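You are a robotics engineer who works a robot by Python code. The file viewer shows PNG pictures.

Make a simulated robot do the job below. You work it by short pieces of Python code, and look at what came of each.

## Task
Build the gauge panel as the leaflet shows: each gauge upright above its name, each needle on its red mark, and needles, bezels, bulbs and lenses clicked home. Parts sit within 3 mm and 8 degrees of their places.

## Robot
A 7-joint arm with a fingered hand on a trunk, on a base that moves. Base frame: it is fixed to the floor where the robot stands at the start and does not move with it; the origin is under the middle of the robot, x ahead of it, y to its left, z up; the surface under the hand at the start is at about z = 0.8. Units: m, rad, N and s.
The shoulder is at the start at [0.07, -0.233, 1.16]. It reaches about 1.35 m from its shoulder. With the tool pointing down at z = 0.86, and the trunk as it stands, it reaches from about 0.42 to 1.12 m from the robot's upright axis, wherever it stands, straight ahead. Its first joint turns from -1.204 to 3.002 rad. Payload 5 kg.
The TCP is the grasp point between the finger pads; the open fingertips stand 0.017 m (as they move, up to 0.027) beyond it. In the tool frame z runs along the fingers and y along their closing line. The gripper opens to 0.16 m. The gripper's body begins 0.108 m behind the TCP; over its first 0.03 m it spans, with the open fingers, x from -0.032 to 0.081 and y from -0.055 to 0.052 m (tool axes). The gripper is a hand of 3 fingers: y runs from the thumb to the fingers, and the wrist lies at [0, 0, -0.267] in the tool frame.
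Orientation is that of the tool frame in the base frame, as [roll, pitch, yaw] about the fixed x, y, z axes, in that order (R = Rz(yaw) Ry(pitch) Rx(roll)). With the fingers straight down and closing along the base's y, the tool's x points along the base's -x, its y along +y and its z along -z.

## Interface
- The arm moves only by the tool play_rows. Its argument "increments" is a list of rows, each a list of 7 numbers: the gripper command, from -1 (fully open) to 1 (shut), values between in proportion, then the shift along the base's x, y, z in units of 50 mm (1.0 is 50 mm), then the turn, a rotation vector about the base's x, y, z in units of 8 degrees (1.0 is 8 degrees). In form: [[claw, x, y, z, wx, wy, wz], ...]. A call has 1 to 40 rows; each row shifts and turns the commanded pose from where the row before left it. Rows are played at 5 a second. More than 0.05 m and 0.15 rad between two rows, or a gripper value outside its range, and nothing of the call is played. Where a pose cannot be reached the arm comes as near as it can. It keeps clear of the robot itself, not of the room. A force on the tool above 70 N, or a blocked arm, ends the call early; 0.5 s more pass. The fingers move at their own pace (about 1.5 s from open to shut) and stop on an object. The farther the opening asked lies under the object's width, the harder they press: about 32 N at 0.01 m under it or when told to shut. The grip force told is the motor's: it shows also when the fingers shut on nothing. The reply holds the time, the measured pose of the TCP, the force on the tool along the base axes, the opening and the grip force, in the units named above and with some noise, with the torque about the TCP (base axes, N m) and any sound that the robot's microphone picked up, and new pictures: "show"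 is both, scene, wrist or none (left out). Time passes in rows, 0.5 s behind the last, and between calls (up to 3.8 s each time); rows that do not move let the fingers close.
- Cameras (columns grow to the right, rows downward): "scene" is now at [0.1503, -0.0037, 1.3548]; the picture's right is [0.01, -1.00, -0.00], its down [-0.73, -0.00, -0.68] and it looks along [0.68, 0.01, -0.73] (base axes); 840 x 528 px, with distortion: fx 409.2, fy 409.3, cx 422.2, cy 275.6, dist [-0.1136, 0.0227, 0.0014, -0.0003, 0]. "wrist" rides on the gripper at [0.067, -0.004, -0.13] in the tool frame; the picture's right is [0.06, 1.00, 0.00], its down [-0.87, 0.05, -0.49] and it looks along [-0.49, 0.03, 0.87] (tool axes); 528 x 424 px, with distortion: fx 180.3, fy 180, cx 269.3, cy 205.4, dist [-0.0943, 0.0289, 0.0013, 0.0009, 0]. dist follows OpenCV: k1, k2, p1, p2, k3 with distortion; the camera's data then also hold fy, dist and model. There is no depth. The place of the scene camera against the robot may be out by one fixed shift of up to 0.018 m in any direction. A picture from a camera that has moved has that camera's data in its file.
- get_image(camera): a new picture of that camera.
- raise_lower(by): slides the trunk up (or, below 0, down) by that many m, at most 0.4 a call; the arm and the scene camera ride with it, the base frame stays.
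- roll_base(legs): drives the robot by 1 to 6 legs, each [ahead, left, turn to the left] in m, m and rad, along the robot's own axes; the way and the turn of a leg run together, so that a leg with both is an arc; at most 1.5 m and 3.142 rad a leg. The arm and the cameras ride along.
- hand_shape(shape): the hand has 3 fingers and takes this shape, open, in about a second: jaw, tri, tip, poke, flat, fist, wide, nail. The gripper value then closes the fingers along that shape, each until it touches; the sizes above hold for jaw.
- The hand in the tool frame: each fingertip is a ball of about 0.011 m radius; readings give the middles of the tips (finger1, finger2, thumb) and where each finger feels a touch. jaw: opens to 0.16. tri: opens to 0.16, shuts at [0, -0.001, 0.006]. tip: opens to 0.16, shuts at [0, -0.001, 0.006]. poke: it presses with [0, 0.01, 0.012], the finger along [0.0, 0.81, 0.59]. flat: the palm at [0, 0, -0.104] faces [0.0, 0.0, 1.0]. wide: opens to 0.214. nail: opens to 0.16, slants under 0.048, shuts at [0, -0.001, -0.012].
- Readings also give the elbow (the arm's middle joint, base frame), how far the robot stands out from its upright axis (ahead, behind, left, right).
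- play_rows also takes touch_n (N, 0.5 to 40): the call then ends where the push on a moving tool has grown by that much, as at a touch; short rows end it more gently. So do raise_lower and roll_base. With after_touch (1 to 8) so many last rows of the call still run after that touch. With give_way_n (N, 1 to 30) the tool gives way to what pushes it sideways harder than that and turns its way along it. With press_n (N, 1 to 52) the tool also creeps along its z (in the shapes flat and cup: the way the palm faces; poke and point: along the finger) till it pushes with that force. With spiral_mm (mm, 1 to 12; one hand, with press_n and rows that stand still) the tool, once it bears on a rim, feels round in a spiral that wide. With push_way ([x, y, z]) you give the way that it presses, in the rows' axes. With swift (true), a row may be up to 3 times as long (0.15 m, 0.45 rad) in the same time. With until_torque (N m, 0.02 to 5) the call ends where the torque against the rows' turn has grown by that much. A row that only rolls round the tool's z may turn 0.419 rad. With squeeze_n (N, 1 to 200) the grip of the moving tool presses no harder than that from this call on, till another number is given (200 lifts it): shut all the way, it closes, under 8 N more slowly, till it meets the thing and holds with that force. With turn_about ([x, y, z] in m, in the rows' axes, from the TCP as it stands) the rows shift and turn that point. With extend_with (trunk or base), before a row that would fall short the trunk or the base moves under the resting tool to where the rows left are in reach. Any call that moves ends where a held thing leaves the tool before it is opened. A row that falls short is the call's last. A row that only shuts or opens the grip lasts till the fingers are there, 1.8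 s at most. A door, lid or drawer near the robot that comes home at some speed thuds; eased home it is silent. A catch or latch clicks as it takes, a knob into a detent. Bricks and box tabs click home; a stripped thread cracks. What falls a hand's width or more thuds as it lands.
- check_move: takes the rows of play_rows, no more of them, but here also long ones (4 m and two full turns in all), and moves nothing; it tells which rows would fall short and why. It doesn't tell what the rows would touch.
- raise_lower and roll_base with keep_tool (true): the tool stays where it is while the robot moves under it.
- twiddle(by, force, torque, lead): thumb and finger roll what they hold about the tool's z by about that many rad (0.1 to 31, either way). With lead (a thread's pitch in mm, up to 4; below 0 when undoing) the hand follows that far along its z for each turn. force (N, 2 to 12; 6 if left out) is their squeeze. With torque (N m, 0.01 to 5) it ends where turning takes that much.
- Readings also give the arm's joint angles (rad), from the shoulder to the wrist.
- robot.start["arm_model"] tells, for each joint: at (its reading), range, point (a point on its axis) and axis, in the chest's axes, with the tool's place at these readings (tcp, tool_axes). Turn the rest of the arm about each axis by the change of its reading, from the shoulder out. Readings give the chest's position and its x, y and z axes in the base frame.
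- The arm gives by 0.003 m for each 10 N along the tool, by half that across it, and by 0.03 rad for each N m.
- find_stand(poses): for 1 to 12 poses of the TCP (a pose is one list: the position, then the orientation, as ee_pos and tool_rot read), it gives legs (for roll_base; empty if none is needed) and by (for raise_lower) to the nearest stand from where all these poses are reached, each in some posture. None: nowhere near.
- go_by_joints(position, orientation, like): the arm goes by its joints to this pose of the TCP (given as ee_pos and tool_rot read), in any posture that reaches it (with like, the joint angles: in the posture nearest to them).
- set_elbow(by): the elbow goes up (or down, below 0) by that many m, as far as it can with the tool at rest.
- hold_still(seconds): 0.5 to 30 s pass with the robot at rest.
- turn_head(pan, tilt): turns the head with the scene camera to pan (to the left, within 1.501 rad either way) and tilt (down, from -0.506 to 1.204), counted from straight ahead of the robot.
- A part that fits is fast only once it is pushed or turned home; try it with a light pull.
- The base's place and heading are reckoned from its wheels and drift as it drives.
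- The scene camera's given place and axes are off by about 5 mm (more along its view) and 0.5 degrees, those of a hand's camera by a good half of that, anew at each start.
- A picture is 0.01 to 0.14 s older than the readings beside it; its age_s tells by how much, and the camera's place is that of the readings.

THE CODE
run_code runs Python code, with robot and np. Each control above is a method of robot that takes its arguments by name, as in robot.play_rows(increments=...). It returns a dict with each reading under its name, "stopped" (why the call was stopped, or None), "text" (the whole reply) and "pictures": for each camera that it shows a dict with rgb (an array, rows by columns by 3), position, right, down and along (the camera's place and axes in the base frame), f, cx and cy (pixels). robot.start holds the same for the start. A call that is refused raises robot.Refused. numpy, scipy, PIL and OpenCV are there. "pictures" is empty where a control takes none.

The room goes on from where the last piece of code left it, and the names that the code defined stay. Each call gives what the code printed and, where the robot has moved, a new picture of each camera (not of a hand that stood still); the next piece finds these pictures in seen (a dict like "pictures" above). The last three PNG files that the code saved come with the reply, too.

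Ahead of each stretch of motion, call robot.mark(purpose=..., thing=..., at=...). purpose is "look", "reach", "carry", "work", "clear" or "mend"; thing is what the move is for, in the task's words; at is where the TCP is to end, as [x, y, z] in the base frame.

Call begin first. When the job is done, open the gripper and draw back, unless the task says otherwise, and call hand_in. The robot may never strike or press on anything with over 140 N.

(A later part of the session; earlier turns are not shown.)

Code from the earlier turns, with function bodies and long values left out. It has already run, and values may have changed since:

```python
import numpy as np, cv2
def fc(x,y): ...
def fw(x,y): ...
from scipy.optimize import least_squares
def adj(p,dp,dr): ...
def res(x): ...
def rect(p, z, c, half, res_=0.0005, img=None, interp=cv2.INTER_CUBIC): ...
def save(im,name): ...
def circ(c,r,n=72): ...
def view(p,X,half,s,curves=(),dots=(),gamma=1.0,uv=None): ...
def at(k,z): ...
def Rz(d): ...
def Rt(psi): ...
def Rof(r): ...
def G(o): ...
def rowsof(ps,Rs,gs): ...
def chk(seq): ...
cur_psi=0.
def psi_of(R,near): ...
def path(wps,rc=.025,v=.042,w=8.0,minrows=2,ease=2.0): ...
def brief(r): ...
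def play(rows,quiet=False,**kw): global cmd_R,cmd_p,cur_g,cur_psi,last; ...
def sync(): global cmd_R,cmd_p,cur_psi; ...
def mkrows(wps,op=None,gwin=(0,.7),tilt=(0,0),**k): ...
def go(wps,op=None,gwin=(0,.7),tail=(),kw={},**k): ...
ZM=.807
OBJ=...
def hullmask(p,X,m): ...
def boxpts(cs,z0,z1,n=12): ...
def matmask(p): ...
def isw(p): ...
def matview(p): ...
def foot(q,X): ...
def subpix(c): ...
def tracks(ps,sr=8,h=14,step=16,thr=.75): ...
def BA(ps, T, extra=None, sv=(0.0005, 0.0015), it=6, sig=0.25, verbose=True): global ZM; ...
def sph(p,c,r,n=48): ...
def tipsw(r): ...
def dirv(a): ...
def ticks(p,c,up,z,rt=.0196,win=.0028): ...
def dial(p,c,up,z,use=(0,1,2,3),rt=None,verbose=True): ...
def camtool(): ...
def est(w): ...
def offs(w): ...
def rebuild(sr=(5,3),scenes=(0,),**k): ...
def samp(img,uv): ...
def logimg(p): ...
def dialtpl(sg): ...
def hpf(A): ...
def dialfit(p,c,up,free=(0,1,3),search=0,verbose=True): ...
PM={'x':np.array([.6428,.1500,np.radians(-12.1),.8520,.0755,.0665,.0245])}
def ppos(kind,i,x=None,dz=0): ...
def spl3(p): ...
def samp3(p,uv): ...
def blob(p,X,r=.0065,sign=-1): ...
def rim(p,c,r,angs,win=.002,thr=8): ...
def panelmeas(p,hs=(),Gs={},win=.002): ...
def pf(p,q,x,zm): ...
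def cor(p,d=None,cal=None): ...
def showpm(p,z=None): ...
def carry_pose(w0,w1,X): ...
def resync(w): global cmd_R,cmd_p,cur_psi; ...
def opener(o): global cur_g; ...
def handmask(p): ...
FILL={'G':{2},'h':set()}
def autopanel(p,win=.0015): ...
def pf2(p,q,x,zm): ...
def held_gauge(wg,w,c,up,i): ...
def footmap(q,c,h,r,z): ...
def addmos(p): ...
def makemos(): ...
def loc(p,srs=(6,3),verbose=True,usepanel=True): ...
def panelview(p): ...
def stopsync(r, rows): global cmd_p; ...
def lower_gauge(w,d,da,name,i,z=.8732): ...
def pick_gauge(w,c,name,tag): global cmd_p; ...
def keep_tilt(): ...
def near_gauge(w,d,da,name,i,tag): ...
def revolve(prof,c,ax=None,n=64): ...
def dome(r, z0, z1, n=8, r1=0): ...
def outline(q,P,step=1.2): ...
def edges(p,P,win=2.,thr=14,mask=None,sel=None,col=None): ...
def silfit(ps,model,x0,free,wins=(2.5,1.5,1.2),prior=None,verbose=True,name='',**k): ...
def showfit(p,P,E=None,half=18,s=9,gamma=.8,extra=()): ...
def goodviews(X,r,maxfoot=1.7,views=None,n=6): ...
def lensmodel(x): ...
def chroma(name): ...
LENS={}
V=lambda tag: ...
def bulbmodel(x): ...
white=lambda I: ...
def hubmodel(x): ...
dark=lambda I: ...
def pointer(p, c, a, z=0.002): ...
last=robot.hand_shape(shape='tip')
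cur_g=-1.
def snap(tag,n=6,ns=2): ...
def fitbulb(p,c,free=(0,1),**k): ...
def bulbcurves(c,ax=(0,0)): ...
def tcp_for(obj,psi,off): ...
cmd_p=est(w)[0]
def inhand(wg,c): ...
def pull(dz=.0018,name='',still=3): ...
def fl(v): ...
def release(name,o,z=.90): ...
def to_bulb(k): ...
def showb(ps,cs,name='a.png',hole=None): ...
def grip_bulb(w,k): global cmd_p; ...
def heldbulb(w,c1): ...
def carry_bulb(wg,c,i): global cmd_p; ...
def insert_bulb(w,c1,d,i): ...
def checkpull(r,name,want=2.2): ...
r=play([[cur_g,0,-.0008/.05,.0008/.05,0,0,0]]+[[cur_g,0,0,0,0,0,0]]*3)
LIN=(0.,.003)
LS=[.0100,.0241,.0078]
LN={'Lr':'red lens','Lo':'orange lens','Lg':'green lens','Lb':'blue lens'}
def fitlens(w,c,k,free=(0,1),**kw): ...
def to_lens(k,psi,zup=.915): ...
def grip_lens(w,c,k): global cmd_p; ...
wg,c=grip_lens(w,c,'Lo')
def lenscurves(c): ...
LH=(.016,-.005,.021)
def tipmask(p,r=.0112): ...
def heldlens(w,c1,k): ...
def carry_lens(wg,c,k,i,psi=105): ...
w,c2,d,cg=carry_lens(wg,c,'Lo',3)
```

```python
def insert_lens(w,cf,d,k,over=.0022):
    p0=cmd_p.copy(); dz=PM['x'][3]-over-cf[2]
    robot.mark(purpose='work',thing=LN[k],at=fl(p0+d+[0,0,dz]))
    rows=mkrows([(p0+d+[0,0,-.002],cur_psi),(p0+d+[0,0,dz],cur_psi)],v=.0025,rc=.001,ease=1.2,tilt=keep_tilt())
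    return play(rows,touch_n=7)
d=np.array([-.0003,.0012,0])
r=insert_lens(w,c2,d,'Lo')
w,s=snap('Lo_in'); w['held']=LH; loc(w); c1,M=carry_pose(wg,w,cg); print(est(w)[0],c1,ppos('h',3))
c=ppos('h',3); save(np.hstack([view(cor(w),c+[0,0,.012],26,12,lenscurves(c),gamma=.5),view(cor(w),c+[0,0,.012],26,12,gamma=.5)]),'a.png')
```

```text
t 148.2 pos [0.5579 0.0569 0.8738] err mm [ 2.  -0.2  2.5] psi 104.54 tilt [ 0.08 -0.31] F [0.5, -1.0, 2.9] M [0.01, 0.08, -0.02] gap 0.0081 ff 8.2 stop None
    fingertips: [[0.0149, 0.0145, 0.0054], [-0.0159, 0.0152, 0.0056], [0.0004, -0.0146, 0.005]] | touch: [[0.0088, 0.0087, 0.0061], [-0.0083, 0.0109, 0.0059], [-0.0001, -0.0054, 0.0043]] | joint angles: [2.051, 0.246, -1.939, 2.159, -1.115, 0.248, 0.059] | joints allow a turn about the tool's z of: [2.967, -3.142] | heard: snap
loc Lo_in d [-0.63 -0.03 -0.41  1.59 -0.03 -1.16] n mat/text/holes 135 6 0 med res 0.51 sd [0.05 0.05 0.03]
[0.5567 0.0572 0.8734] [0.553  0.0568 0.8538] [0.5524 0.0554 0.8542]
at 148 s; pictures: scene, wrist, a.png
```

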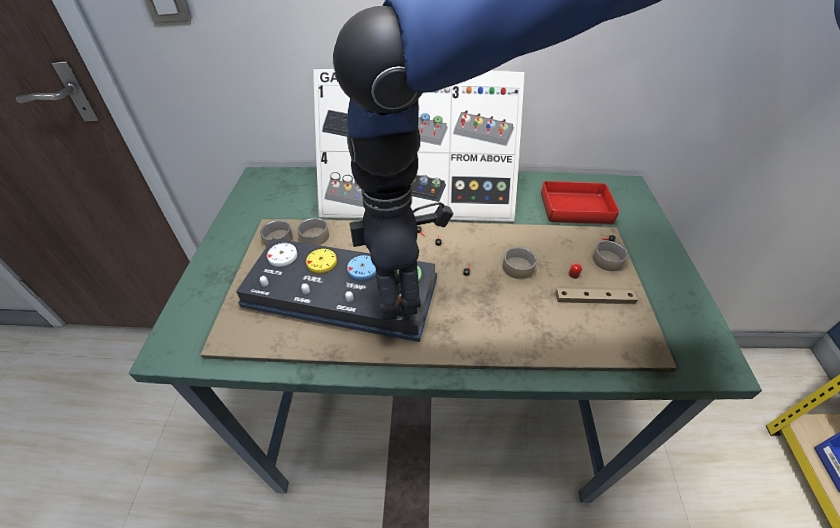

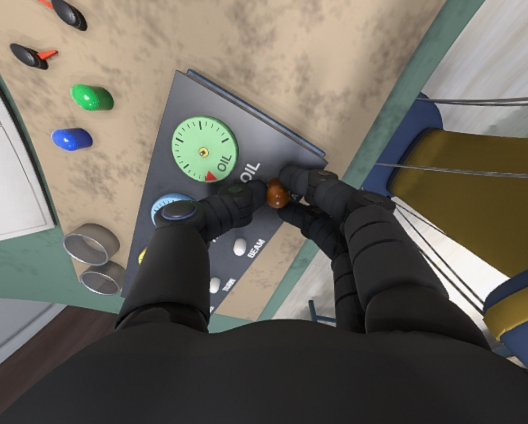

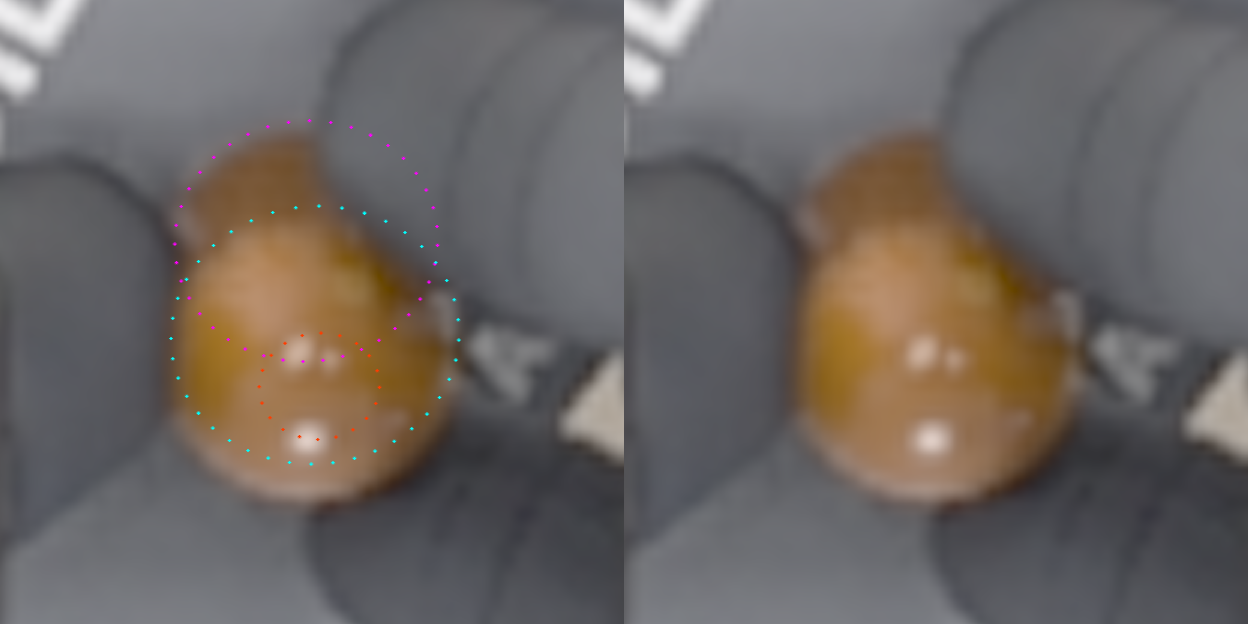

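```python
f=checkpull(last,LN['Lo'],2.5); assert f<-1.2
release(LN['Lo'],.026)
LIN=(0.,.0036)
w,c=to_lens('Lr',95,.92)
assert np.linalg.norm(c-LENS['Lr'][:3])<.002
wg,c=grip_lens(w,c,'Lr')
save(np.hstack([view(cor(wg),c+[0,0,.012],26,12,lenscurves(c),gamma=.5),view(cor(wg),c+[0,0,.012],26,12,gamma=.5)]),'b.png')
```

```text
t 149.3 pos [0.5574 0.0565 0.8741] err mm [ 1.5 -0.6  0.3] psi 104.54 tilt [ 0.08 -0.31] F [2.8, -1.5, -1.1] M [-0.01, 0.01, 0.02] gap 0.008 ff 8.1 stop None
    mean force: [2.16, -0.9, -2.04] | fingertips: [[0.0149, 0.0145, 0.0054], [-0.0159, 0.0152, 0.0056], [0.0004, -0.0146, 0.005]] | touch: [[0.0077, 0.009, 0.0061], [-0.0086, 0.01, 0.0062], [-0.0011, -0.0057, 0.0042]] | joint angles: [2.051, 0.248, -1.939, 2.162, -1.115, 0.248, 0.061] | joints allow a turn about the tool's z of: [2.967, -3.142]
t 150.5 pos [0.5565 0.058  0.8741] err mm [0.6 0.9 0.3] psi 104.54 tilt [ 0.16 -0.17] F [0.1, -0.4, -0.1] M [0.02, 0.02, 0.0] gap 0.0262 ff 0.0 stop None
    mean force: [0.86, -0.61, -0.77] | fingertips: [[0.0147, 0.0239, 0.0058], [-0.0155, 0.0234, 0.0065], [0.0, -0.0248, 0.0048]] | joint angles: [2.053, 0.248, -1.937, 2.162, -1.115, 0.248, 0.061] | joints allow a turn about the tool's z of: [2.967, -3.142]
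t 154.2 pos [ 0.6691 -0.2666  0.8629] err mm [-0.5  2.1  0.9] psi 94.69 tilt [ 0.36 -0.18] F [0.6, 0.6, 0.2] M [0.01, -0.03, 0.04] gap 0.0278 ff 0.1 stop None
    fingertips: [[0.0148, 0.0249, 0.0066], [-0.0153, 0.0244, 0.0066], [-0.0006, -0.0264, 0.0054]] | joint angles: [2.128, 0.773, -2.19, 2.079, -1.194, 0.23, -0.421] | joints allow a turn about the tool's z of: [3.316, -2.618]
loc Lr_hover d [-0.43 -0.12  0.39 -0.17  0.95  0.17] n mat/text/holes 93 0 0 med res 0.24 sd [0.11 0.07 0.1 ]
Lr [ 666.18 -269.18  812.79   10.     24.1     7.8 ] sd [0.11 0.09] n [54] med px 0.20
[ 0.666  -0.269   0.8128] [0.0027 0.0035 0.05  ]
t 156.1 pos [ 0.6705 -0.2706  0.8311] err mm [ 0.8 -1.8 -1.7] psi 94.57 tilt [ 0.31 -0.3 ] F [-0.8, 0.6, 0.6] M [0.02, -0.04, -0.02] gap 0.0278 ff 0.0 stop None
    fingertips: [[0.0148, 0.0249, 0.0066], [-0.0153, 0.0244, 0.0066], [-0.0006, -0.0264, 0.0054]] | joint angles: [2.087, 0.771, -2.218, 2.072, -1.161, 0.185, -0.429] | joints allow a turn about the tool's z of: [3.491, -2.618]
t 157.4 pos [ 0.6707 -0.2703  0.8312] err mm [ 1.  -1.5 -1.6] psi 94.57 tilt [ 0.31 -0.3 ] F [0.6, -0.2, 1.0] M [-0.04, -0.05, 0.01] gap 0.0095 ff 5.7 stop None
    mean force: [0.1, -0.25, 0.46] | fingertips: [[0.0143, 0.0146, 0.0071], [-0.0146, 0.0155, 0.006], [0.0001, -0.0178, 0.0049]] | touch: [[0.0078, 0.0079, 0.0062], [-0.0081, 0.0085, 0.0054], [-0.0003, -0.0095, 0.0073]] | joint angles: [2.087, 0.773, -2.218, 2.072, -1.159, 0.185, -0.429] | joints allow a turn about the tool's z of: [3.491, -2.618]
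loc Lr_grip d [-0.5  -0.59 -0.69  0.64  0.85 -0.39] n mat/text/holes 78 0 0 med res 0.34 sd [0.08 0.05 0.07]
in hand [-0.002   0.0042  0.0183]
at 157 s; pictures: scene, wrist, a.png, b.png
```

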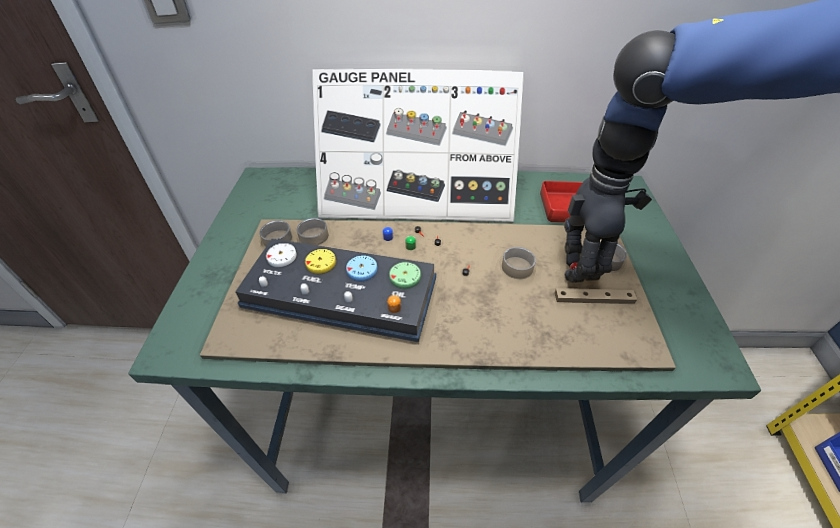

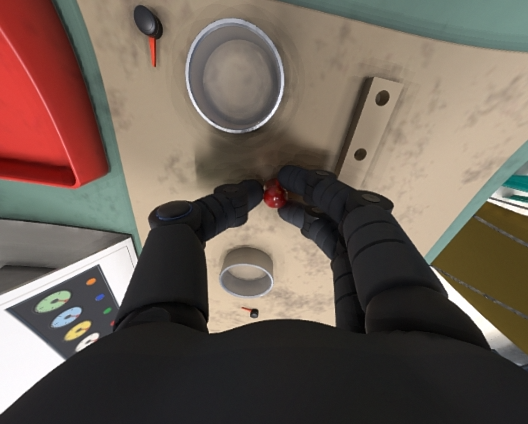

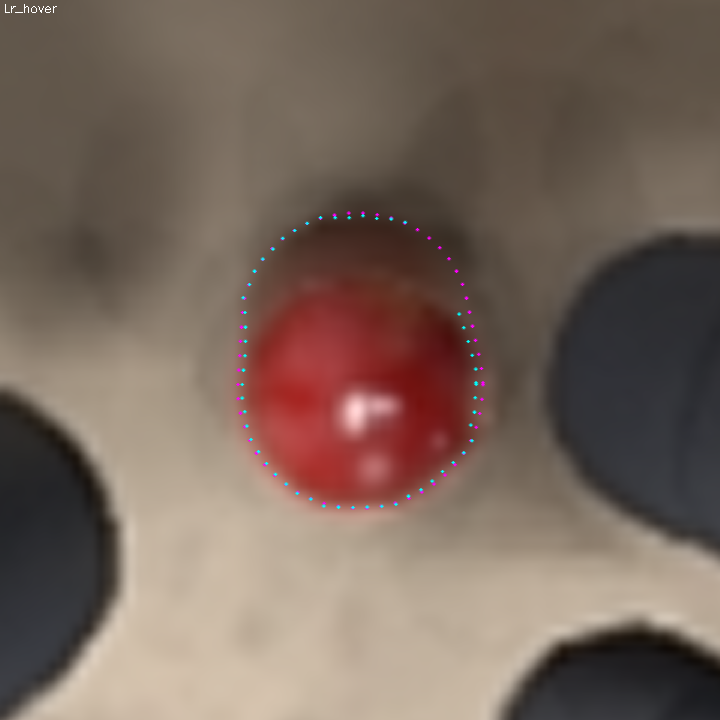

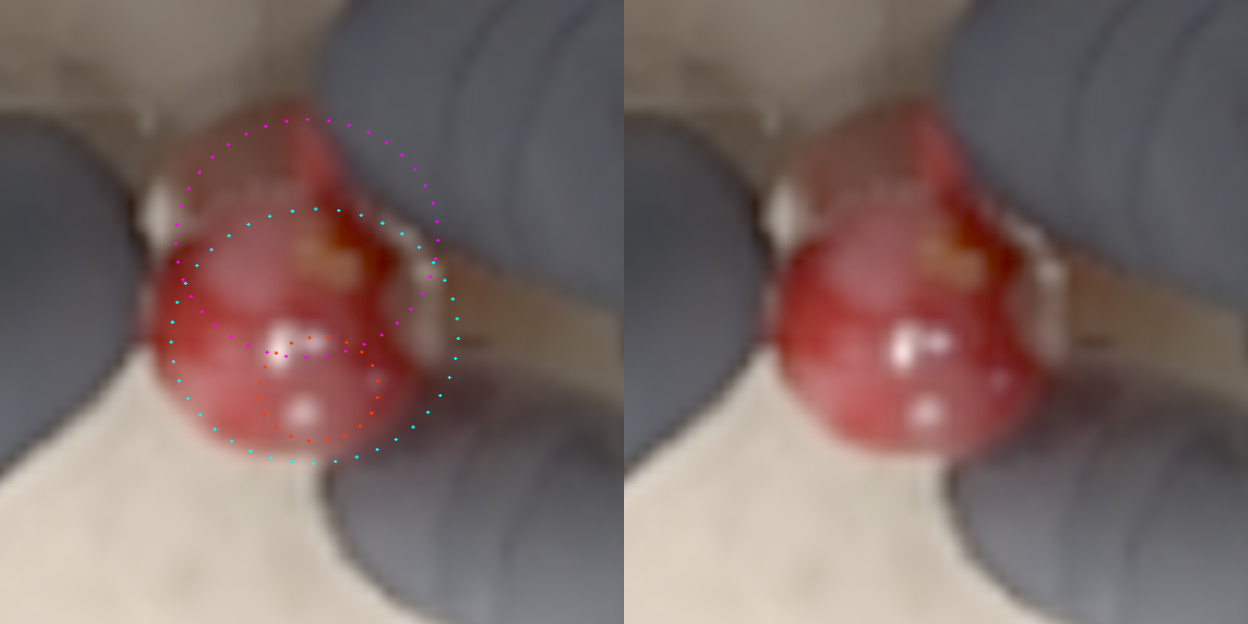

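```python
def touchcentre(r,R):
    T=np.array(r['touch'],float)[:,:2]; return least_squares(lambda c:np.linalg.norm(T-c,axis=1)-R,T.mean(0)).x
def carry_lens(wg,c,k,i,psi=105):
    tc=touchcentre(wg['r'],.0097); P_,R_=est(wg); c=P_+R_@np.r_[0,tc[1],inhand(wg,c)[2]]; c[2]=ZM
    cg,E0=heldlens(wg,c,k); ih=inhand(wg,cg); print('in hand',ih,tc)
    t=tcp_for(ppos('h',i),psi,(0,.0038)); zh=.8750+ih[2]
    robot.mark(purpose='carry',thing=LN[k],at=fl([t[0],t[1],.874]))
    go([((cmd_p[0],cmd_p[1],.925),cur_psi),((t[0],t[1],.925),psi),((t[0],t[1],zh),psi)],rc=[.03,.018],v=.038,ease=2.5,tilt=keep_tilt())
    w,s=snap(k+'_over'); w['held']=LH; loc(w)
    tc=touchcentre(last,.0097); P_,R_=est(w); c1=P_+R_@np.r_[0,tc[1],ih[2]]
    c2,E=heldlens(w,c1,k); d=ppos('h',i)-(c1+c2)/2; d[2]=0; print('lens foot',c1,c2,inhand(w,c2),tc,'shift',d*1e3)
    save(np.hstack([showfit(wg,lensmodel(np.r_[cg,LS]),E0,26,12,.5),showfit(w,lensmodel(np.r_[c2,LS]),E,26,12,.5,extra=bulbcurves(ppos('h',i,dz=.0168)))]),'a.png'); OBJ.pop(k,None)
    return w,c2,d,cg
w,c2,d,cg=carry_lens(wg,c,'Lr',0)
```

```text
held Lr [ 668.3  -270.31  812.79   10.     24.1     7.8 ] sd [0.12 0.09] n [26] med px 0.12
in hand [-0.0005  0.0021  0.0183] [-0.0004  0.0013]
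t 162.6 pos [0.6056 0.2764 0.8933] err mm [ 1.3 -2.7  0. ] psi 104.60 tilt [ 0.36 -0.47] F [0.2, 0.0, 0.3] M [0.0, 0.01, 0.0] gap 0.0094 ff 7.7 stop None
    fingertips: [[0.0148, 0.0136, 0.0056], [-0.0141, 0.0146, 0.0067], [-0.0004, -0.0164, 0.0041]] | touch: [[0.0084, 0.0089, 0.005], [-0.0084, 0.0084, 0.0053], [-0.0011, -0.0068, 0.0055]] | joint angles: [2.028, -0.113, -1.88, 1.721, -1.141, 0.384, 0.028] | joints allow a turn about the tool's z of: [2.967, -3.142]
loc Lr_over d [ 0.44  0.68 -1.03  3.54  2.36 -1.96] n mat/text/holes 24 32 0 med res 0.39 sd [0.1  0.14 0.08]
held Lr [602.78 275.93 875.36  10.    24.1    7.8 ] sd [0.14 0.11] n [26] med px 0.16
lens foot [0.6031 0.2757 0.8754] [0.6028 0.2759 0.8754] [-0.0003  0.0034  0.0183] [0.0001 0.0032] shift [-2.2532  2.3152  0.    ]
at 163 s; pictures: scene, wrist, a.png
```

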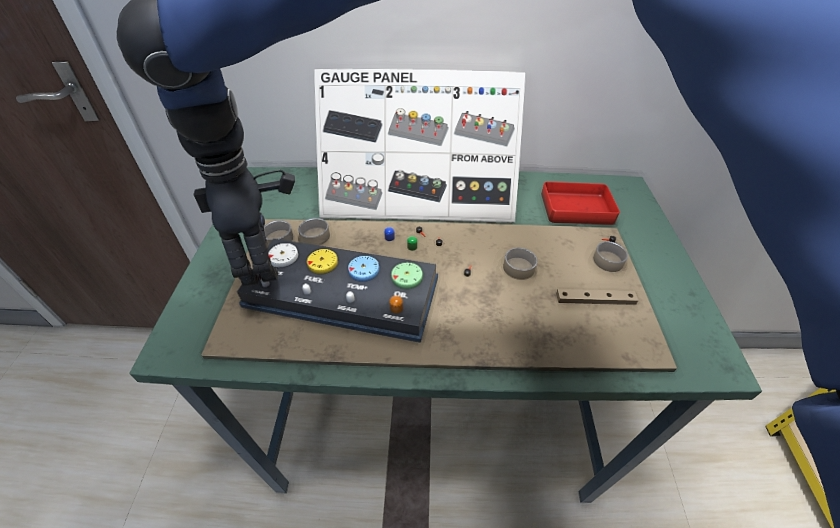

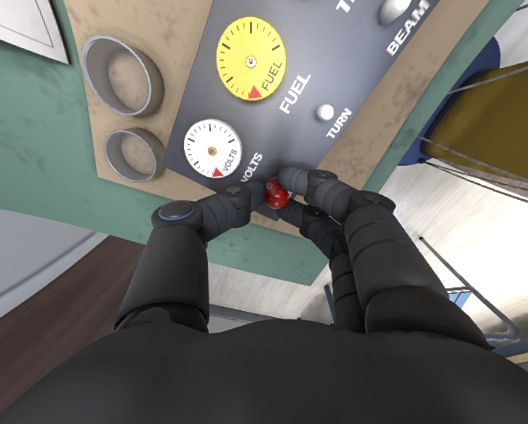

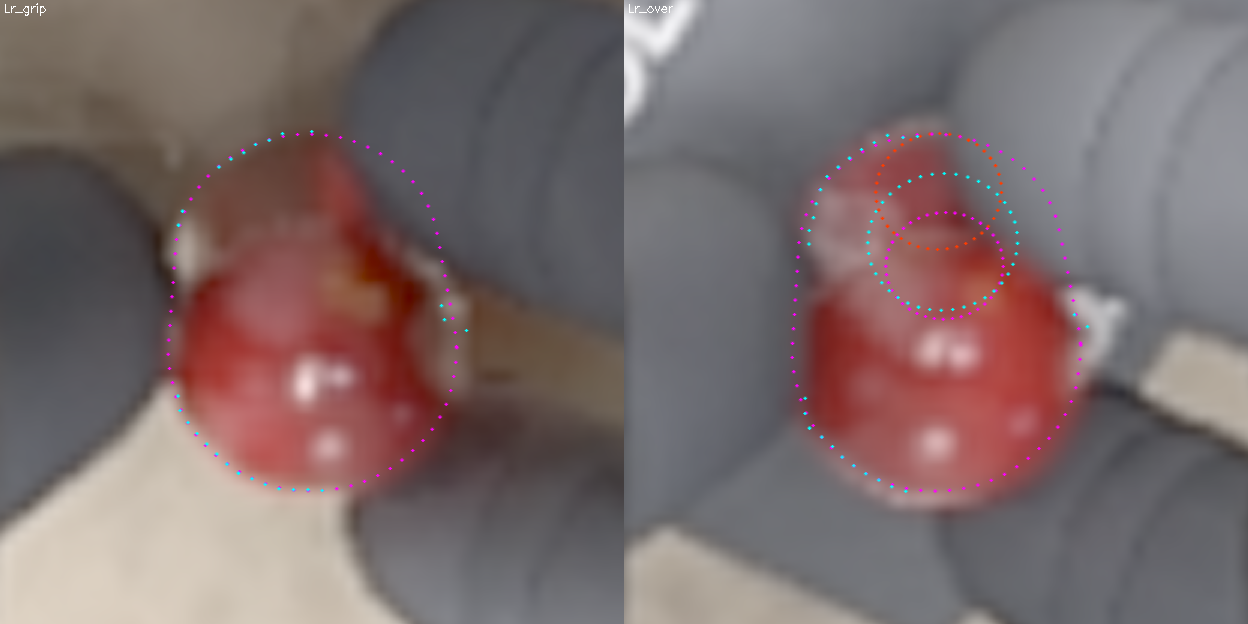

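```python
def lensfoot(w,k,zin):
    tc=touchcentre(last,.0097); P_,R_=est(w); c1=P_+R_@np.r_[0,tc[1],zin]
    c2,E=heldlens(w,c1,k); return (c1+c2)/2
def near_lens(w,c2,d,k,i,zin):
    p0=cmd_p.copy()
    go([(p0+d*.8+[0,0,-.001],cur_psi),(p0+d*.8+[0,0,-.003],cur_psi)],v=.003,rc=.001,ease=.5,tilt=keep_tilt())
    w,s=snap(k+'_near'); w['held']=LH; loc(w); cf=lensfoot(w,k,zin); d=ppos('h',i)-cf; d[2]=0; print(cf,d*1e3); return w,cf,d
zin=inhand(wg,cg)[2]
w,cf,d=near_lens(w,c2,d,'Lr',0,zin)
assert np.linalg.norm(d)<.002
r=insert_lens(w,cf,d*.8,'Lr')
w,s=snap('Lr_in'); w['held']=LH; loc(w); print(est(w)[0],lensfoot(w,'Lr',zin),ppos('h',0))
c=ppos('h',0); save(np.hstack([view(cor(w),c+[0,0,.012],26,12,lenscurves(c),gamma=.5),view(cor(w),c+[0,0,.012],26,12,gamma=.5)]),'a.png')
```

```text
t 163.4 pos [0.6055 0.2784 0.8896] err mm [ 3.  -2.6 -0.7] psi 104.48 tilt [ 0.36 -0.47] F [0.9, 0.4, 0.0] M [0.03, 0.02, -0.01] gap 0.0094 ff 8.3 stop None
    fingertips: [[0.0148, 0.0136, 0.0056], [-0.0155, 0.0137, 0.0065], [-0.0007, -0.0172, 0.0054]] | touch: [[0.0085, 0.008, 0.0062], [-0.0095, 0.0093, 0.0064], [-0.0007, -0.0072, 0.0042]] | joint angles: [2.023, -0.119, -1.881, 1.717, -1.14, 0.379, 0.03] | joints allow a turn about the tool's z of: [2.967, -3.142]
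loc Lr_near d [-0.19 -1.15 -0.23  4.37  0.84 -0.84] n mat/text/holes 23 33 0 med res 0.35 sd [0.11 0.13 0.11]
held Lr [601.96 277.72 871.1   10.    24.1    7.8 ] sd [0.1  0.11] n [29] med px 0.14
[0.6019 0.2775 0.8711] [-1.2635  0.6257  0.    ]
t 165.6 pos [0.6035 0.2793 0.873 ] err mm [ 2.  -2.2  1.8] psi 104.60 tilt [ 0.49 -0.5 ] F [-0.1, -2.4, 5.7] M [0.03, -0.09, -0.01] gap 0.0096 ff 8.2 stop None
    fingertips: [[0.0154, 0.013, 0.0049], [-0.0155, 0.0137, 0.0065], [-0.0007, -0.0172, 0.0054]] | touch: [[0.0079, 0.0091, 0.0049], [-0.0089, 0.0087, 0.0072], [0.0014, -0.0121, 0.0113]] | joint angles: [2.002, -0.124, -1.892, 1.721, -1.133, 0.353, 0.033] | joints allow a turn about the tool's z of: [2.967, -2.967] | heard: snap
loc Lr_in d [ 1.1  -1.75 -0.81  3.76  5.22 -2.62] n mat/text/holes 21 33 0 med res 0.47 sd [0.11 0.12 0.11]
held Lr [601.06 278.68 853.88  10.    24.1    7.8 ] sd [0.11 0.18] n [29] med px 0.39
[0.6038 0.2784 0.8721] [0.6022 0.2786 0.8539] [0.6007 0.2782 0.8542]
at 166 s; pictures: scene, wrist, a.png
```

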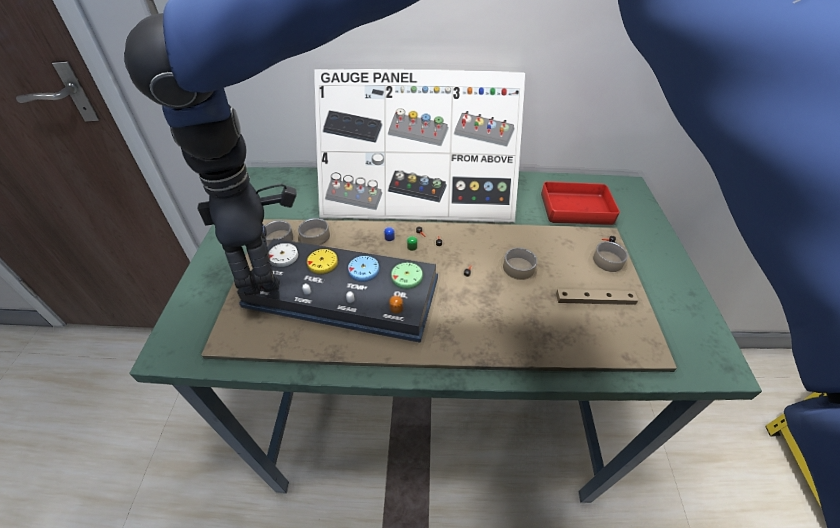

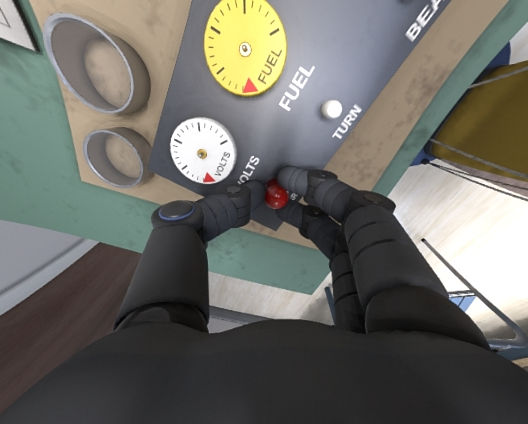

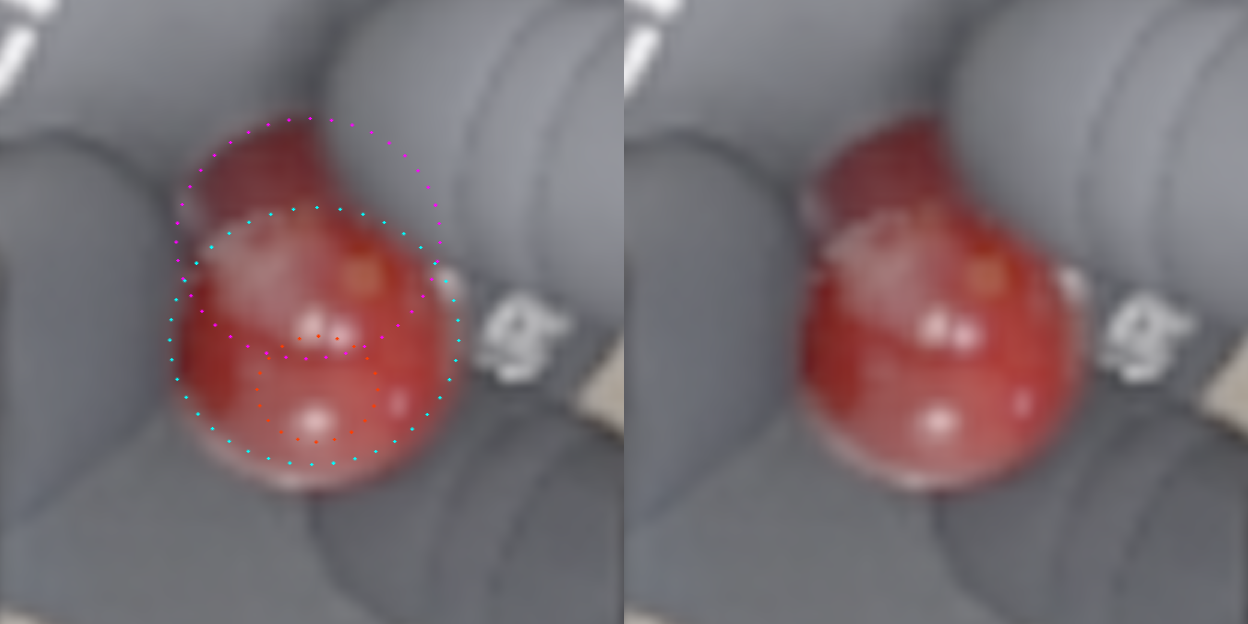

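```python
f=checkpull(last,LN['Lr'],2.0); assert f<-1.2
release(LN['Lr'],.026)
def grip_lens(w,c,k):
    global cmd_p
    c=(c+LENS[k][:3])/2
    e=est(w)[0]; tgt=tcp_for(np.r_[c[:2],.8333],cur_psi,LIN); dl=tgt-e; dl[:2]*=.75; tgt=cmd_p+dl
    go([(tgt+[0,0,.018],cur_psi),(tgt,cur_psi)],v=.010,rc=.004,tilt=keep_tilt())
    r=play([[1,0,0,0,0,0,0]],squeeze_n=8)
    wg,s=snap(k+'_grip'); loc(wg); print('in hand',inhand(wg,c)); return wg,c
w,c=to_lens('Lg',105,.92)
assert np.linalg.norm(c-LENS['Lg'][:3])<.002
wg,c=grip_lens(w,c,'Lg')
save(np.hstack([view(cor(wg),c+[0,0,.012],26,12,lenscurves(c),gamma=.5),view(cor(wg),c+[0,0,.012],26,12,gamma=.5)]),'b.png')
```

```text
t 166.7 pos [0.6033 0.279  0.8733] err mm [ 1.8 -2.5 -1.4] psi 104.60 tilt [ 0.36 -0.47] F [1.9, 0.6, 1.2] M [0.02, 0.0, 0.05] gap 0.0095 ff 8.1 stop None
    mean force: [0.88, 0.35, 0.45] | fingertips: [[0.0154, 0.013, 0.0049], [-0.0155, 0.0137, 0.0065], [-0.0007, -0.0172, 0.0054]] | touch: [[0.0088, 0.0083, 0.0064], [-0.0091, 0.0082, 0.0065], [0.0007, -0.0097, 0.0071]] | joint angles: [2.002, -0.122, -1.892, 1.723, -1.133, 0.354, 0.035] | joints allow a turn about the tool's z of: [2.967, -3.142]
Traceback (most recent call last):
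  File "code68", line 2, in <module>
    f=checkpull(last,LN['Lr'],2.0); assert f<-1.2
                                           ^^^^^^
AssertionError
at 167 s; pictures: scene, wrist
```

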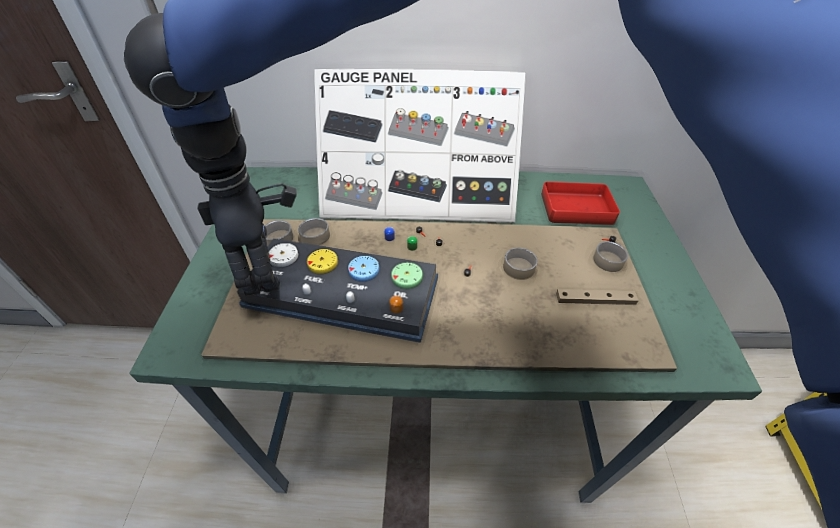

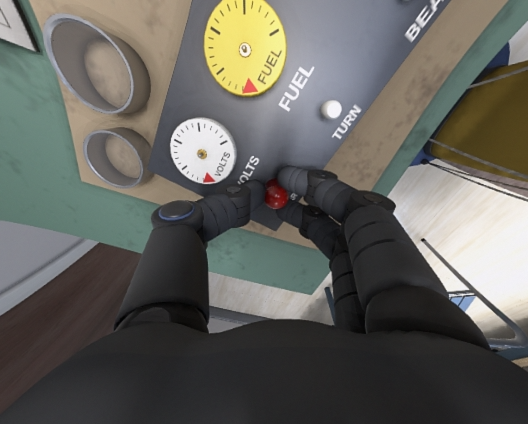

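```python
r=pull(.002,LN['Lr']); assert r['mean force'][2]<-1.2
release(LN['Lr'],.026)
def grip_lens(w,c,k):
    global cmd_p
    c=(c+LENS[k][:3])/2
    e=est(w)[0]; tgt=tcp_for(np.r_[c[:2],.8333],cur_psi,LIN); dl=tgt-e; dl[:2]*=.75; tgt=cmd_p+dl
    go([(tgt+[0,0,.018],cur_psi),(tgt,cur_psi)],v=.010,rc=.004,tilt=keep_tilt())
    r=play([[1,0,0,0,0,0,0]],squeeze_n=8)
    wg,s=snap(k+'_grip'); loc(wg); print('in hand',inhand(wg,c)); return wg,c
w,c=to_lens('Lg',105,.92)
assert np.linalg.norm(c-LENS['Lg'][:3])<.002
wg,c=grip_lens(w,c,'Lg')
save(np.hstack([view(cor(wg),c+[0,0,.012],26,12,lenscurves(c),gamma=.5),view(cor(wg),c+[0,0,.012],26,12,gamma=.5)]),'b.png')
```

```text
t 167.8 pos [0.6035 0.2794 0.874 ] err mm [ 2.  -2.1 -2.7] psi 104.48 tilt [ 0.36 -0.47] F [3.3, -1.2, -3.5] M [-0.01, -0.03, 0.01] gap 0.0092 ff 7.4 stop None
    mean force: [3.09, -1.01, -4.57] | fingertips: [[0.0148, 0.0133, 0.005], [-0.0155, 0.0137, 0.0065], [-0.0007, -0.0172, 0.0054]] | touch: [[0.0077, 0.0086, 0.0058], [-0.0091, 0.008, 0.0063], [0.0004, -0.0071, 0.0051]] | joint angles: [2.004, -0.124, -1.89, 1.723, -1.134, 0.354, 0.037] | joints allow a turn about the tool's z of: [2.967, -3.142]
t 169.8 pos [0.6034 0.279  0.874 ] err mm [ 1.9 -2.5 -2.7] psi 104.60 tilt [ 0.36 -0.47] F [1.0, 0.6, 0.8] M [0.0, -0.05, 0.0] gap 0.0271 ff 0.0 stop None
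    mean force: [0.36, 0.18, -0.37] | fingertips: [[0.0148, 0.0239, 0.0063], [-0.0152, 0.0231, 0.0064], [-0.0007, -0.0251, 0.004]] | joint angles: [2.002, -0.122, -1.89, 1.723, -1.134, 0.354, 0.035] | joints allow a turn about the tool's z of: [2.967, -3.142]
t 173.5 pos [0.7443 0.0329 0.8585] err mm [ 2.2 -3.2 -3.5] psi 104.60 tilt [ 0.36 -0.47] F [0.4, -0.7, 0.5] M [0.04, -0.03, 0.0] gap 0.029 ff 0.0 stop None
    fingertips: [[0.0149, 0.024, 0.0057], [-0.0157, 0.0241, 0.0061], [-0.0002, -0.026, 0.0039]] | joint angles: [2.007, 0.244, -2.065, 1.768, -1.112, 0.33, -0.325] | joints allow a turn about the tool's z of: [3.316, -2.793]
loc Lg_hover d [-0.52 -0.27 -0.05  0.53  1.47 -2.24] n mat/text/holes 151 0 0 med res 0.36 sd [0.04 0.06 0.04]
Lg [739.04  34.86 812.79  10.    24.1    7.8 ] sd [0.13 0.13] n [41] med px 0.25
[0.7386 0.0352 0.8128] [-0.0019  0.0038  0.0446]
t 175.1 pos [0.7414 0.0358 0.8365] err mm [-0.2 -2.1 -1.4] psi 104.60 tilt [ 0.47 -0.45] F [0.1, -0.3, 0.4] M [-0.02, 0.01, 0.0] gap 0.029 ff 0.1 stop None
    fingertips: [[0.0149, 0.024, 0.0057], [-0.0157, 0.0241, 0.0061], [-0.0002, -0.026, 0.0039]] | joint angles: [1.986, 0.236, -2.082, 1.768, -1.089, 0.305, -0.316] | joints allow a turn about the tool's z of: [3.316, -2.793]
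t 176.4 pos [0.7418 0.0358 0.8365] err mm [ 0.2 -2.1 -1.4] psi 104.60 tilt [ 0.47 -0.45] F [0.5, 0.1, 0.6] M [0.02, 0.01, -0.03] gap 0.0102 ff 5.7 stop None
    mean force: [-0.22, 0.06, 0.27] | fingertips: [[0.0153, 0.0127, 0.0059], [-0.0153, 0.0154, 0.0052], [-0.0001, -0.0203, 0.0052]] | touch: [[0.0083, 0.0062, 0.0077], -, [0.0001, -0.009, 0.007]] | joint angles: [1.986, 0.236, -2.082, 1.768, -1.089, 0.305, -0.316] | joints allow a turn about the tool's z of: [3.316, -2.793]
loc Lg_grip d [-0.45  0.75 -0.87  1.07 -1.6   0.17] n mat/text/holes 120 0 0 med res 0.39 sd [0.04 0.05 0.04]
in hand [-0.0004  0.003   0.0234]
at 176 s; pictures: scene, wrist, a.png, b.png
```

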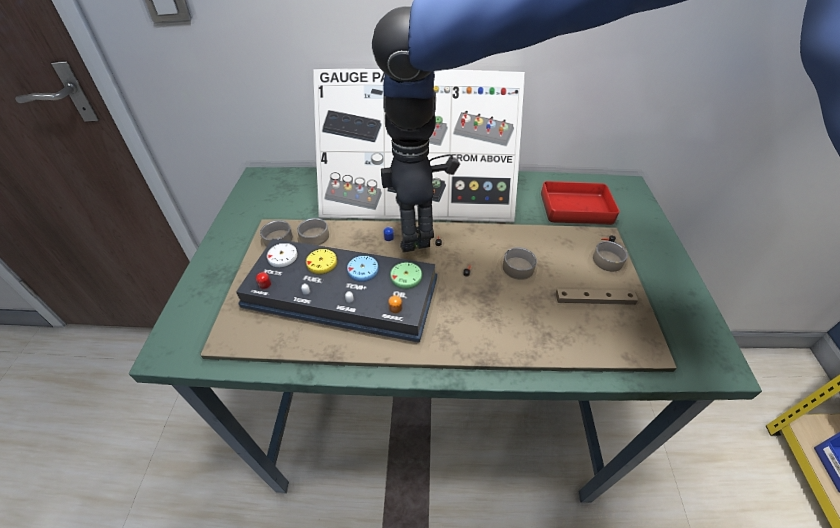

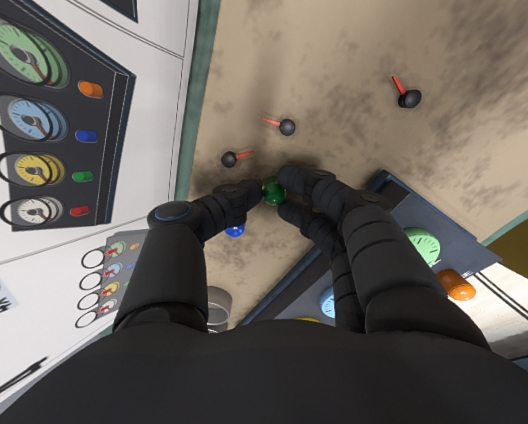

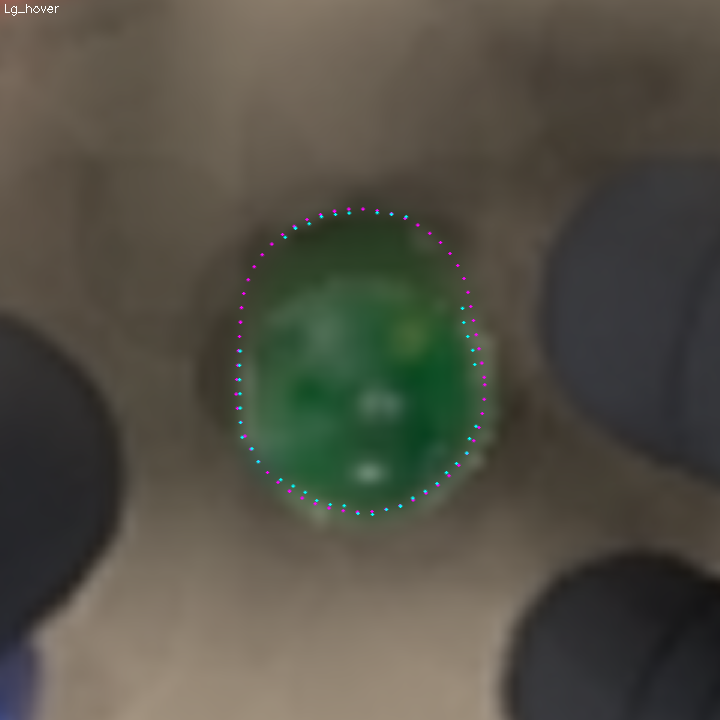

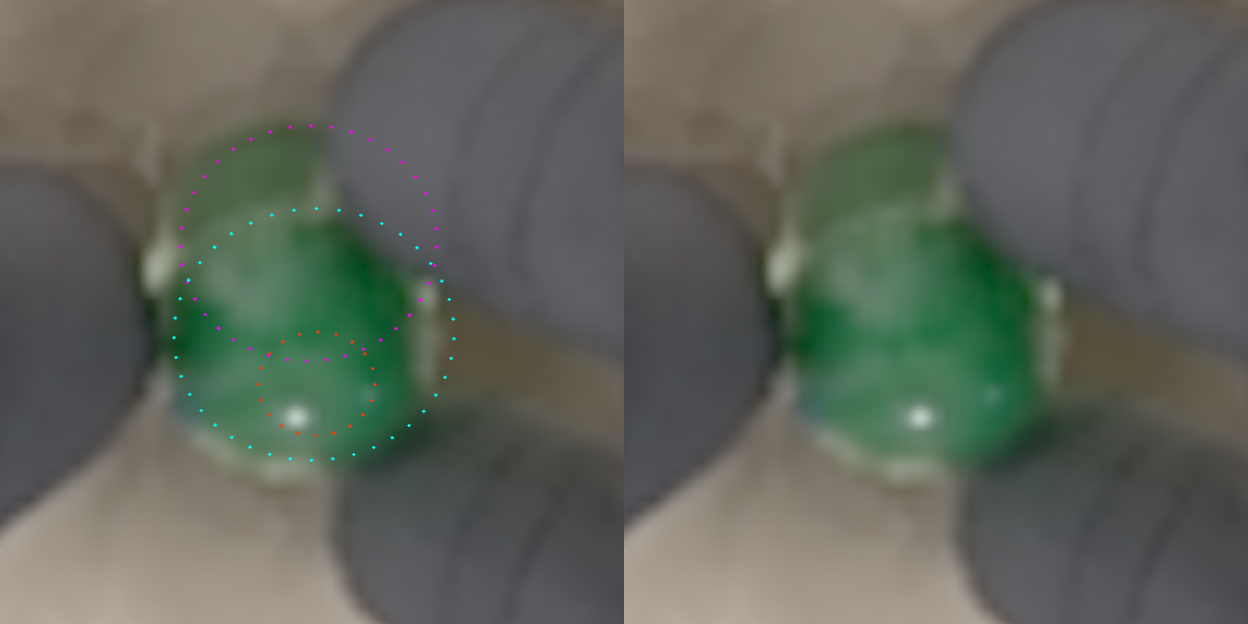

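```python
def touchcentre(r,R):
    T=[t for t in r.get('touch',[]) if isinstance(t,(list,tuple)) and len(t)==3] if not isinstance(r.get('touch'),str) else []
    if len(T)<3: return np.array([0,.0025])
    T=np.array(T,float)[:,:2]; return least_squares(lambda c:np.linalg.norm(T-c,axis=1)-R,T.mean(0)).x
print(wg['r']['touch'])
w,c2,d,cg=carry_lens(wg,c,'Lg',1)
```

```text
[[0.0083, 0.0062, 0.0077], None, [0.0001, -0.009, 0.007]]
held Lg [740.07  34.74 812.79  10.    24.1    7.8 ] sd [0.14 0.1 ] n [33] med px 0.22
in hand [0.0002 0.0019 0.0234] [0.     0.0025]
t 179.3 pos [0.5897 0.2034 0.8977] err mm [ 1.4 -1.5 -0.7] psi 104.88 tilt [ 0.33 -0.13] F [0.1, 0.2, 0.7] M [0.02, -0.01, 0.02] gap 0.0098 ff 6.1 stop None
    fingertips: [[0.0147, 0.0128, 0.0061], [-0.0151, 0.0141, 0.006], [-0.0006, -0.0179, 0.0057]] | touch: [[0.0082, 0.0082, 0.0068], [-0.0077, 0.0076, 0.0065], [0.0002, -0.0084, 0.0076]] | joint angles: [2.04, 0.009, -1.88, 1.881, -1.138, 0.351, 0.047] | joints allow a turn about the tool's z of: [2.967, -3.316]
loc Lg_over d [-0.62 -1.94 -0.72  0.33 -2.79 -0.04] n mat/text/holes 46 33 0 med res 0.61 sd [0.11 0.15 0.06]
held Lg [586.66 204.05 873.25  10.    24.1    7.8 ] sd [0.11 0.2 ] n [25] med px 0.25
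lens foot [0.5876 0.2034 0.8732] [0.5867 0.2041 0.8732] [-0.0009  0.0025  0.0234] [0.0005 0.0017] shift [-2.5202  0.1769  0.    ]
at 179 s; pictures: scene, wrist, a.png
```

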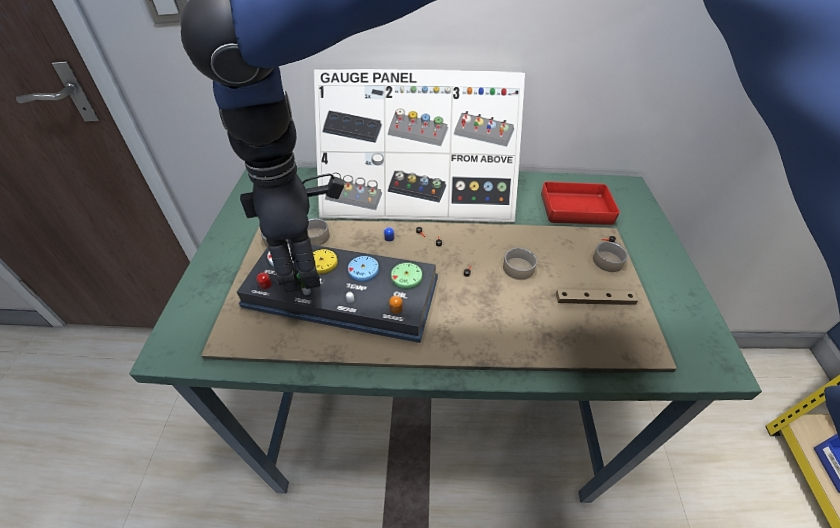

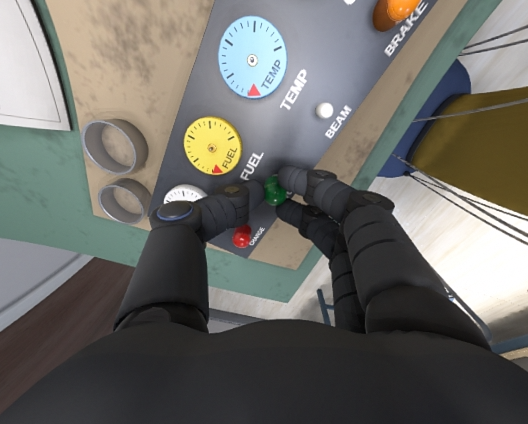

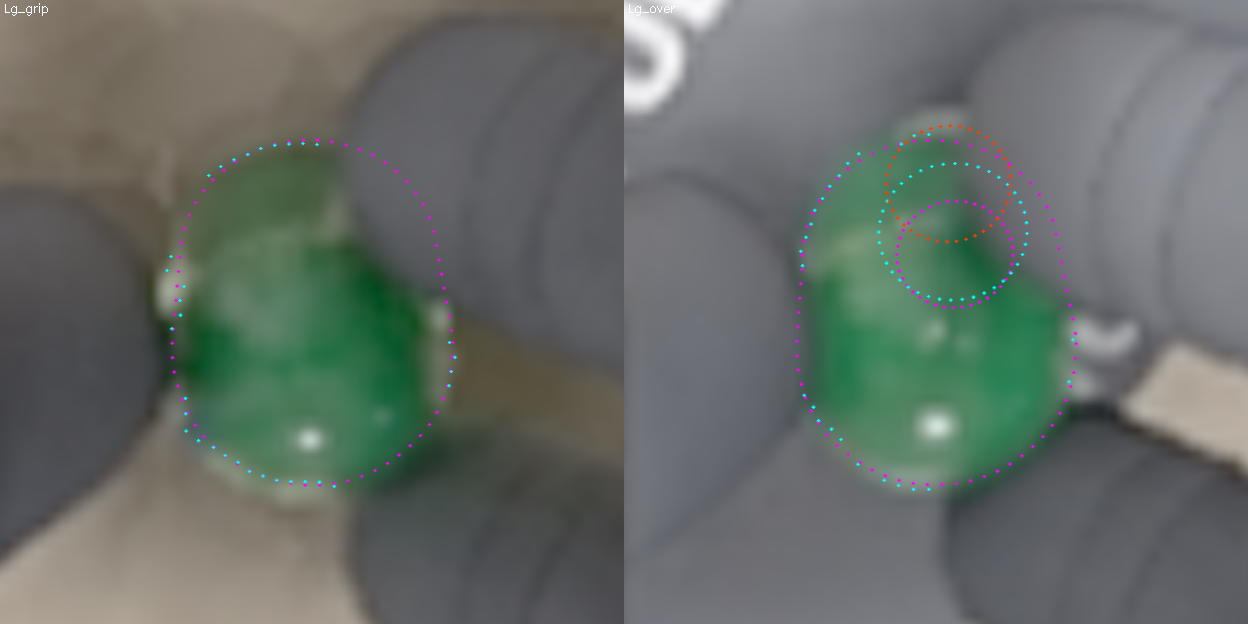

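```python
zin=inhand(wg,cg)[2]
w,cf,d=near_lens(w,c2,d,'Lg',1,zin)
assert np.linalg.norm(d)<.002
r=insert_lens(w,cf,d*.8,'Lg',over=.0028)
w,s=snap('Lg_in'); w['held']=LH; loc(w); print(est(w)[0],lensfoot(w,'Lg',zin),ppos('h',1))
c=ppos('h',1); save(np.hstack([view(cor(w),c+[0,0,.012],26,12,lenscurves(c),gamma=.5),view(cor(w),c+[0,0,.012],26,12,gamma=.5)]),'a.png')
def checkpull(r,name,want=2.6):
    dz=(max(r['wrist_force'][2],0)+want)/2000
    r=pull(float(np.clip(dz,.0018,.005)),name); return r['mean force'][2]
if 'snap' in r['text']: f=checkpull(r,LN['Lg'])
```

```text
t 180.0 pos [0.5882 0.2037 0.8942] err mm [ 1.9 -1.3 -1.2] psi 104.88 tilt [ 0.44 -0.1 ] F [0.6, 0.5, -0.6] M [-0.01, 0.01, -0.03] gap 0.0098 ff 5.9 stop None
    fingertips: [[0.0147, 0.0128, 0.0061], [-0.0151, 0.0141, 0.006], [-0.0006, -0.0179, 0.0057]] | touch: [[0.0085, 0.008, 0.0056], [-0.0085, 0.0085, 0.0064], [0.0002, -0.0087, 0.0068]] | joint angles: [2.037, 0.009, -1.88, 1.885, -1.136, 0.346, 0.051] | joints allow a turn about the tool's z of: [2.967, -3.316]
loc Lg_near d [-0.48 -1.03  0.02  1.93 -1.15 -0.45] n mat/text/holes 43 32 0 med res 0.50 sd [0.1  0.17 0.07]
held Lg [584.66 203.49 871.9   10.    24.1    7.8 ] sd [0.16 0.24] n [28] med px 0.31
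[0.585  0.2032 0.8719] [-0.4402  0.6673  0.    ]
t 182.7 pos [0.5882 0.2046 0.8779] err mm [ 2.3 -1.   3. ] psi 104.88 tilt [ 0.46 -0.15] F [1.0, 2.3, 2.1] M [0.05, -0.01, -0.01] gap 0.0096 ff 8.3 stop stopped in row 10: the force on the tool changed by as much as was asked; the commanded pose now lies on the row's line, as far along as the tool got
    fingertips: [[0.0149, 0.0117, 0.0061], [-0.0151, 0.0141, 0.006], [-0.0008, -0.0163, 0.0048]] | touch: [[0.0068, 0.0079, 0.0052], [-0.0093, 0.0088, 0.0053], [0.0002, -0.008, 0.0046]] | joint angles: [2.014, 0.005, -1.892, 1.887, -1.129, 0.318, 0.052] | joints allow a turn about the tool's z of: [2.967, -3.316] | heard: snap | stopped in row 10: the force on the tool changed by as much as was asked; the commanded pose now lies on the row's line, as far along as the tool got
loc Lg_in d [-0.26 -0.2   0.    1.39 -1.18  0.58] n mat/text/holes 36 30 0 med res 0.58 sd [0.09 0.15 0.06]
held Lg [584.33 204.24 853.18  10.    24.1    7.8 ] sd [0.13 0.2 ] n [24] med px 0.24
[0.5871 0.2037 0.8766] [0.5847 0.2038 0.8532] [0.5846 0.2039 0.8542]
t 183.7 pos [0.5872 0.2053 0.8777] err mm [ 1.3 -0.3  0.4] psi 104.88 tilt [ 0.46 -0.15] F [0.3, 3.2, -2.5] M [0.05, -0.03, 0.01] gap 0.0093 ff 7.6 stop None
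    mean force: [0.77, 3.49, -2.11] | fingertips: [[0.0149, 0.0117, 0.0061], [-0.0151, 0.0141, 0.006], [-0.0008, -0.0163, 0.0048]] | touch: [[0.0079, 0.007, 0.0061], [-0.0079, 0.0081, 0.0062], [0.0002, -0.0082, 0.0057]] | joint angles: [2.016, 0.005, -1.89, 1.888, -1.131, 0.319, 0.052] | joints allow a turn about the tool's z of: [2.967, -3.316]
at 184 s; pictures: scene, wrist, a.png
```

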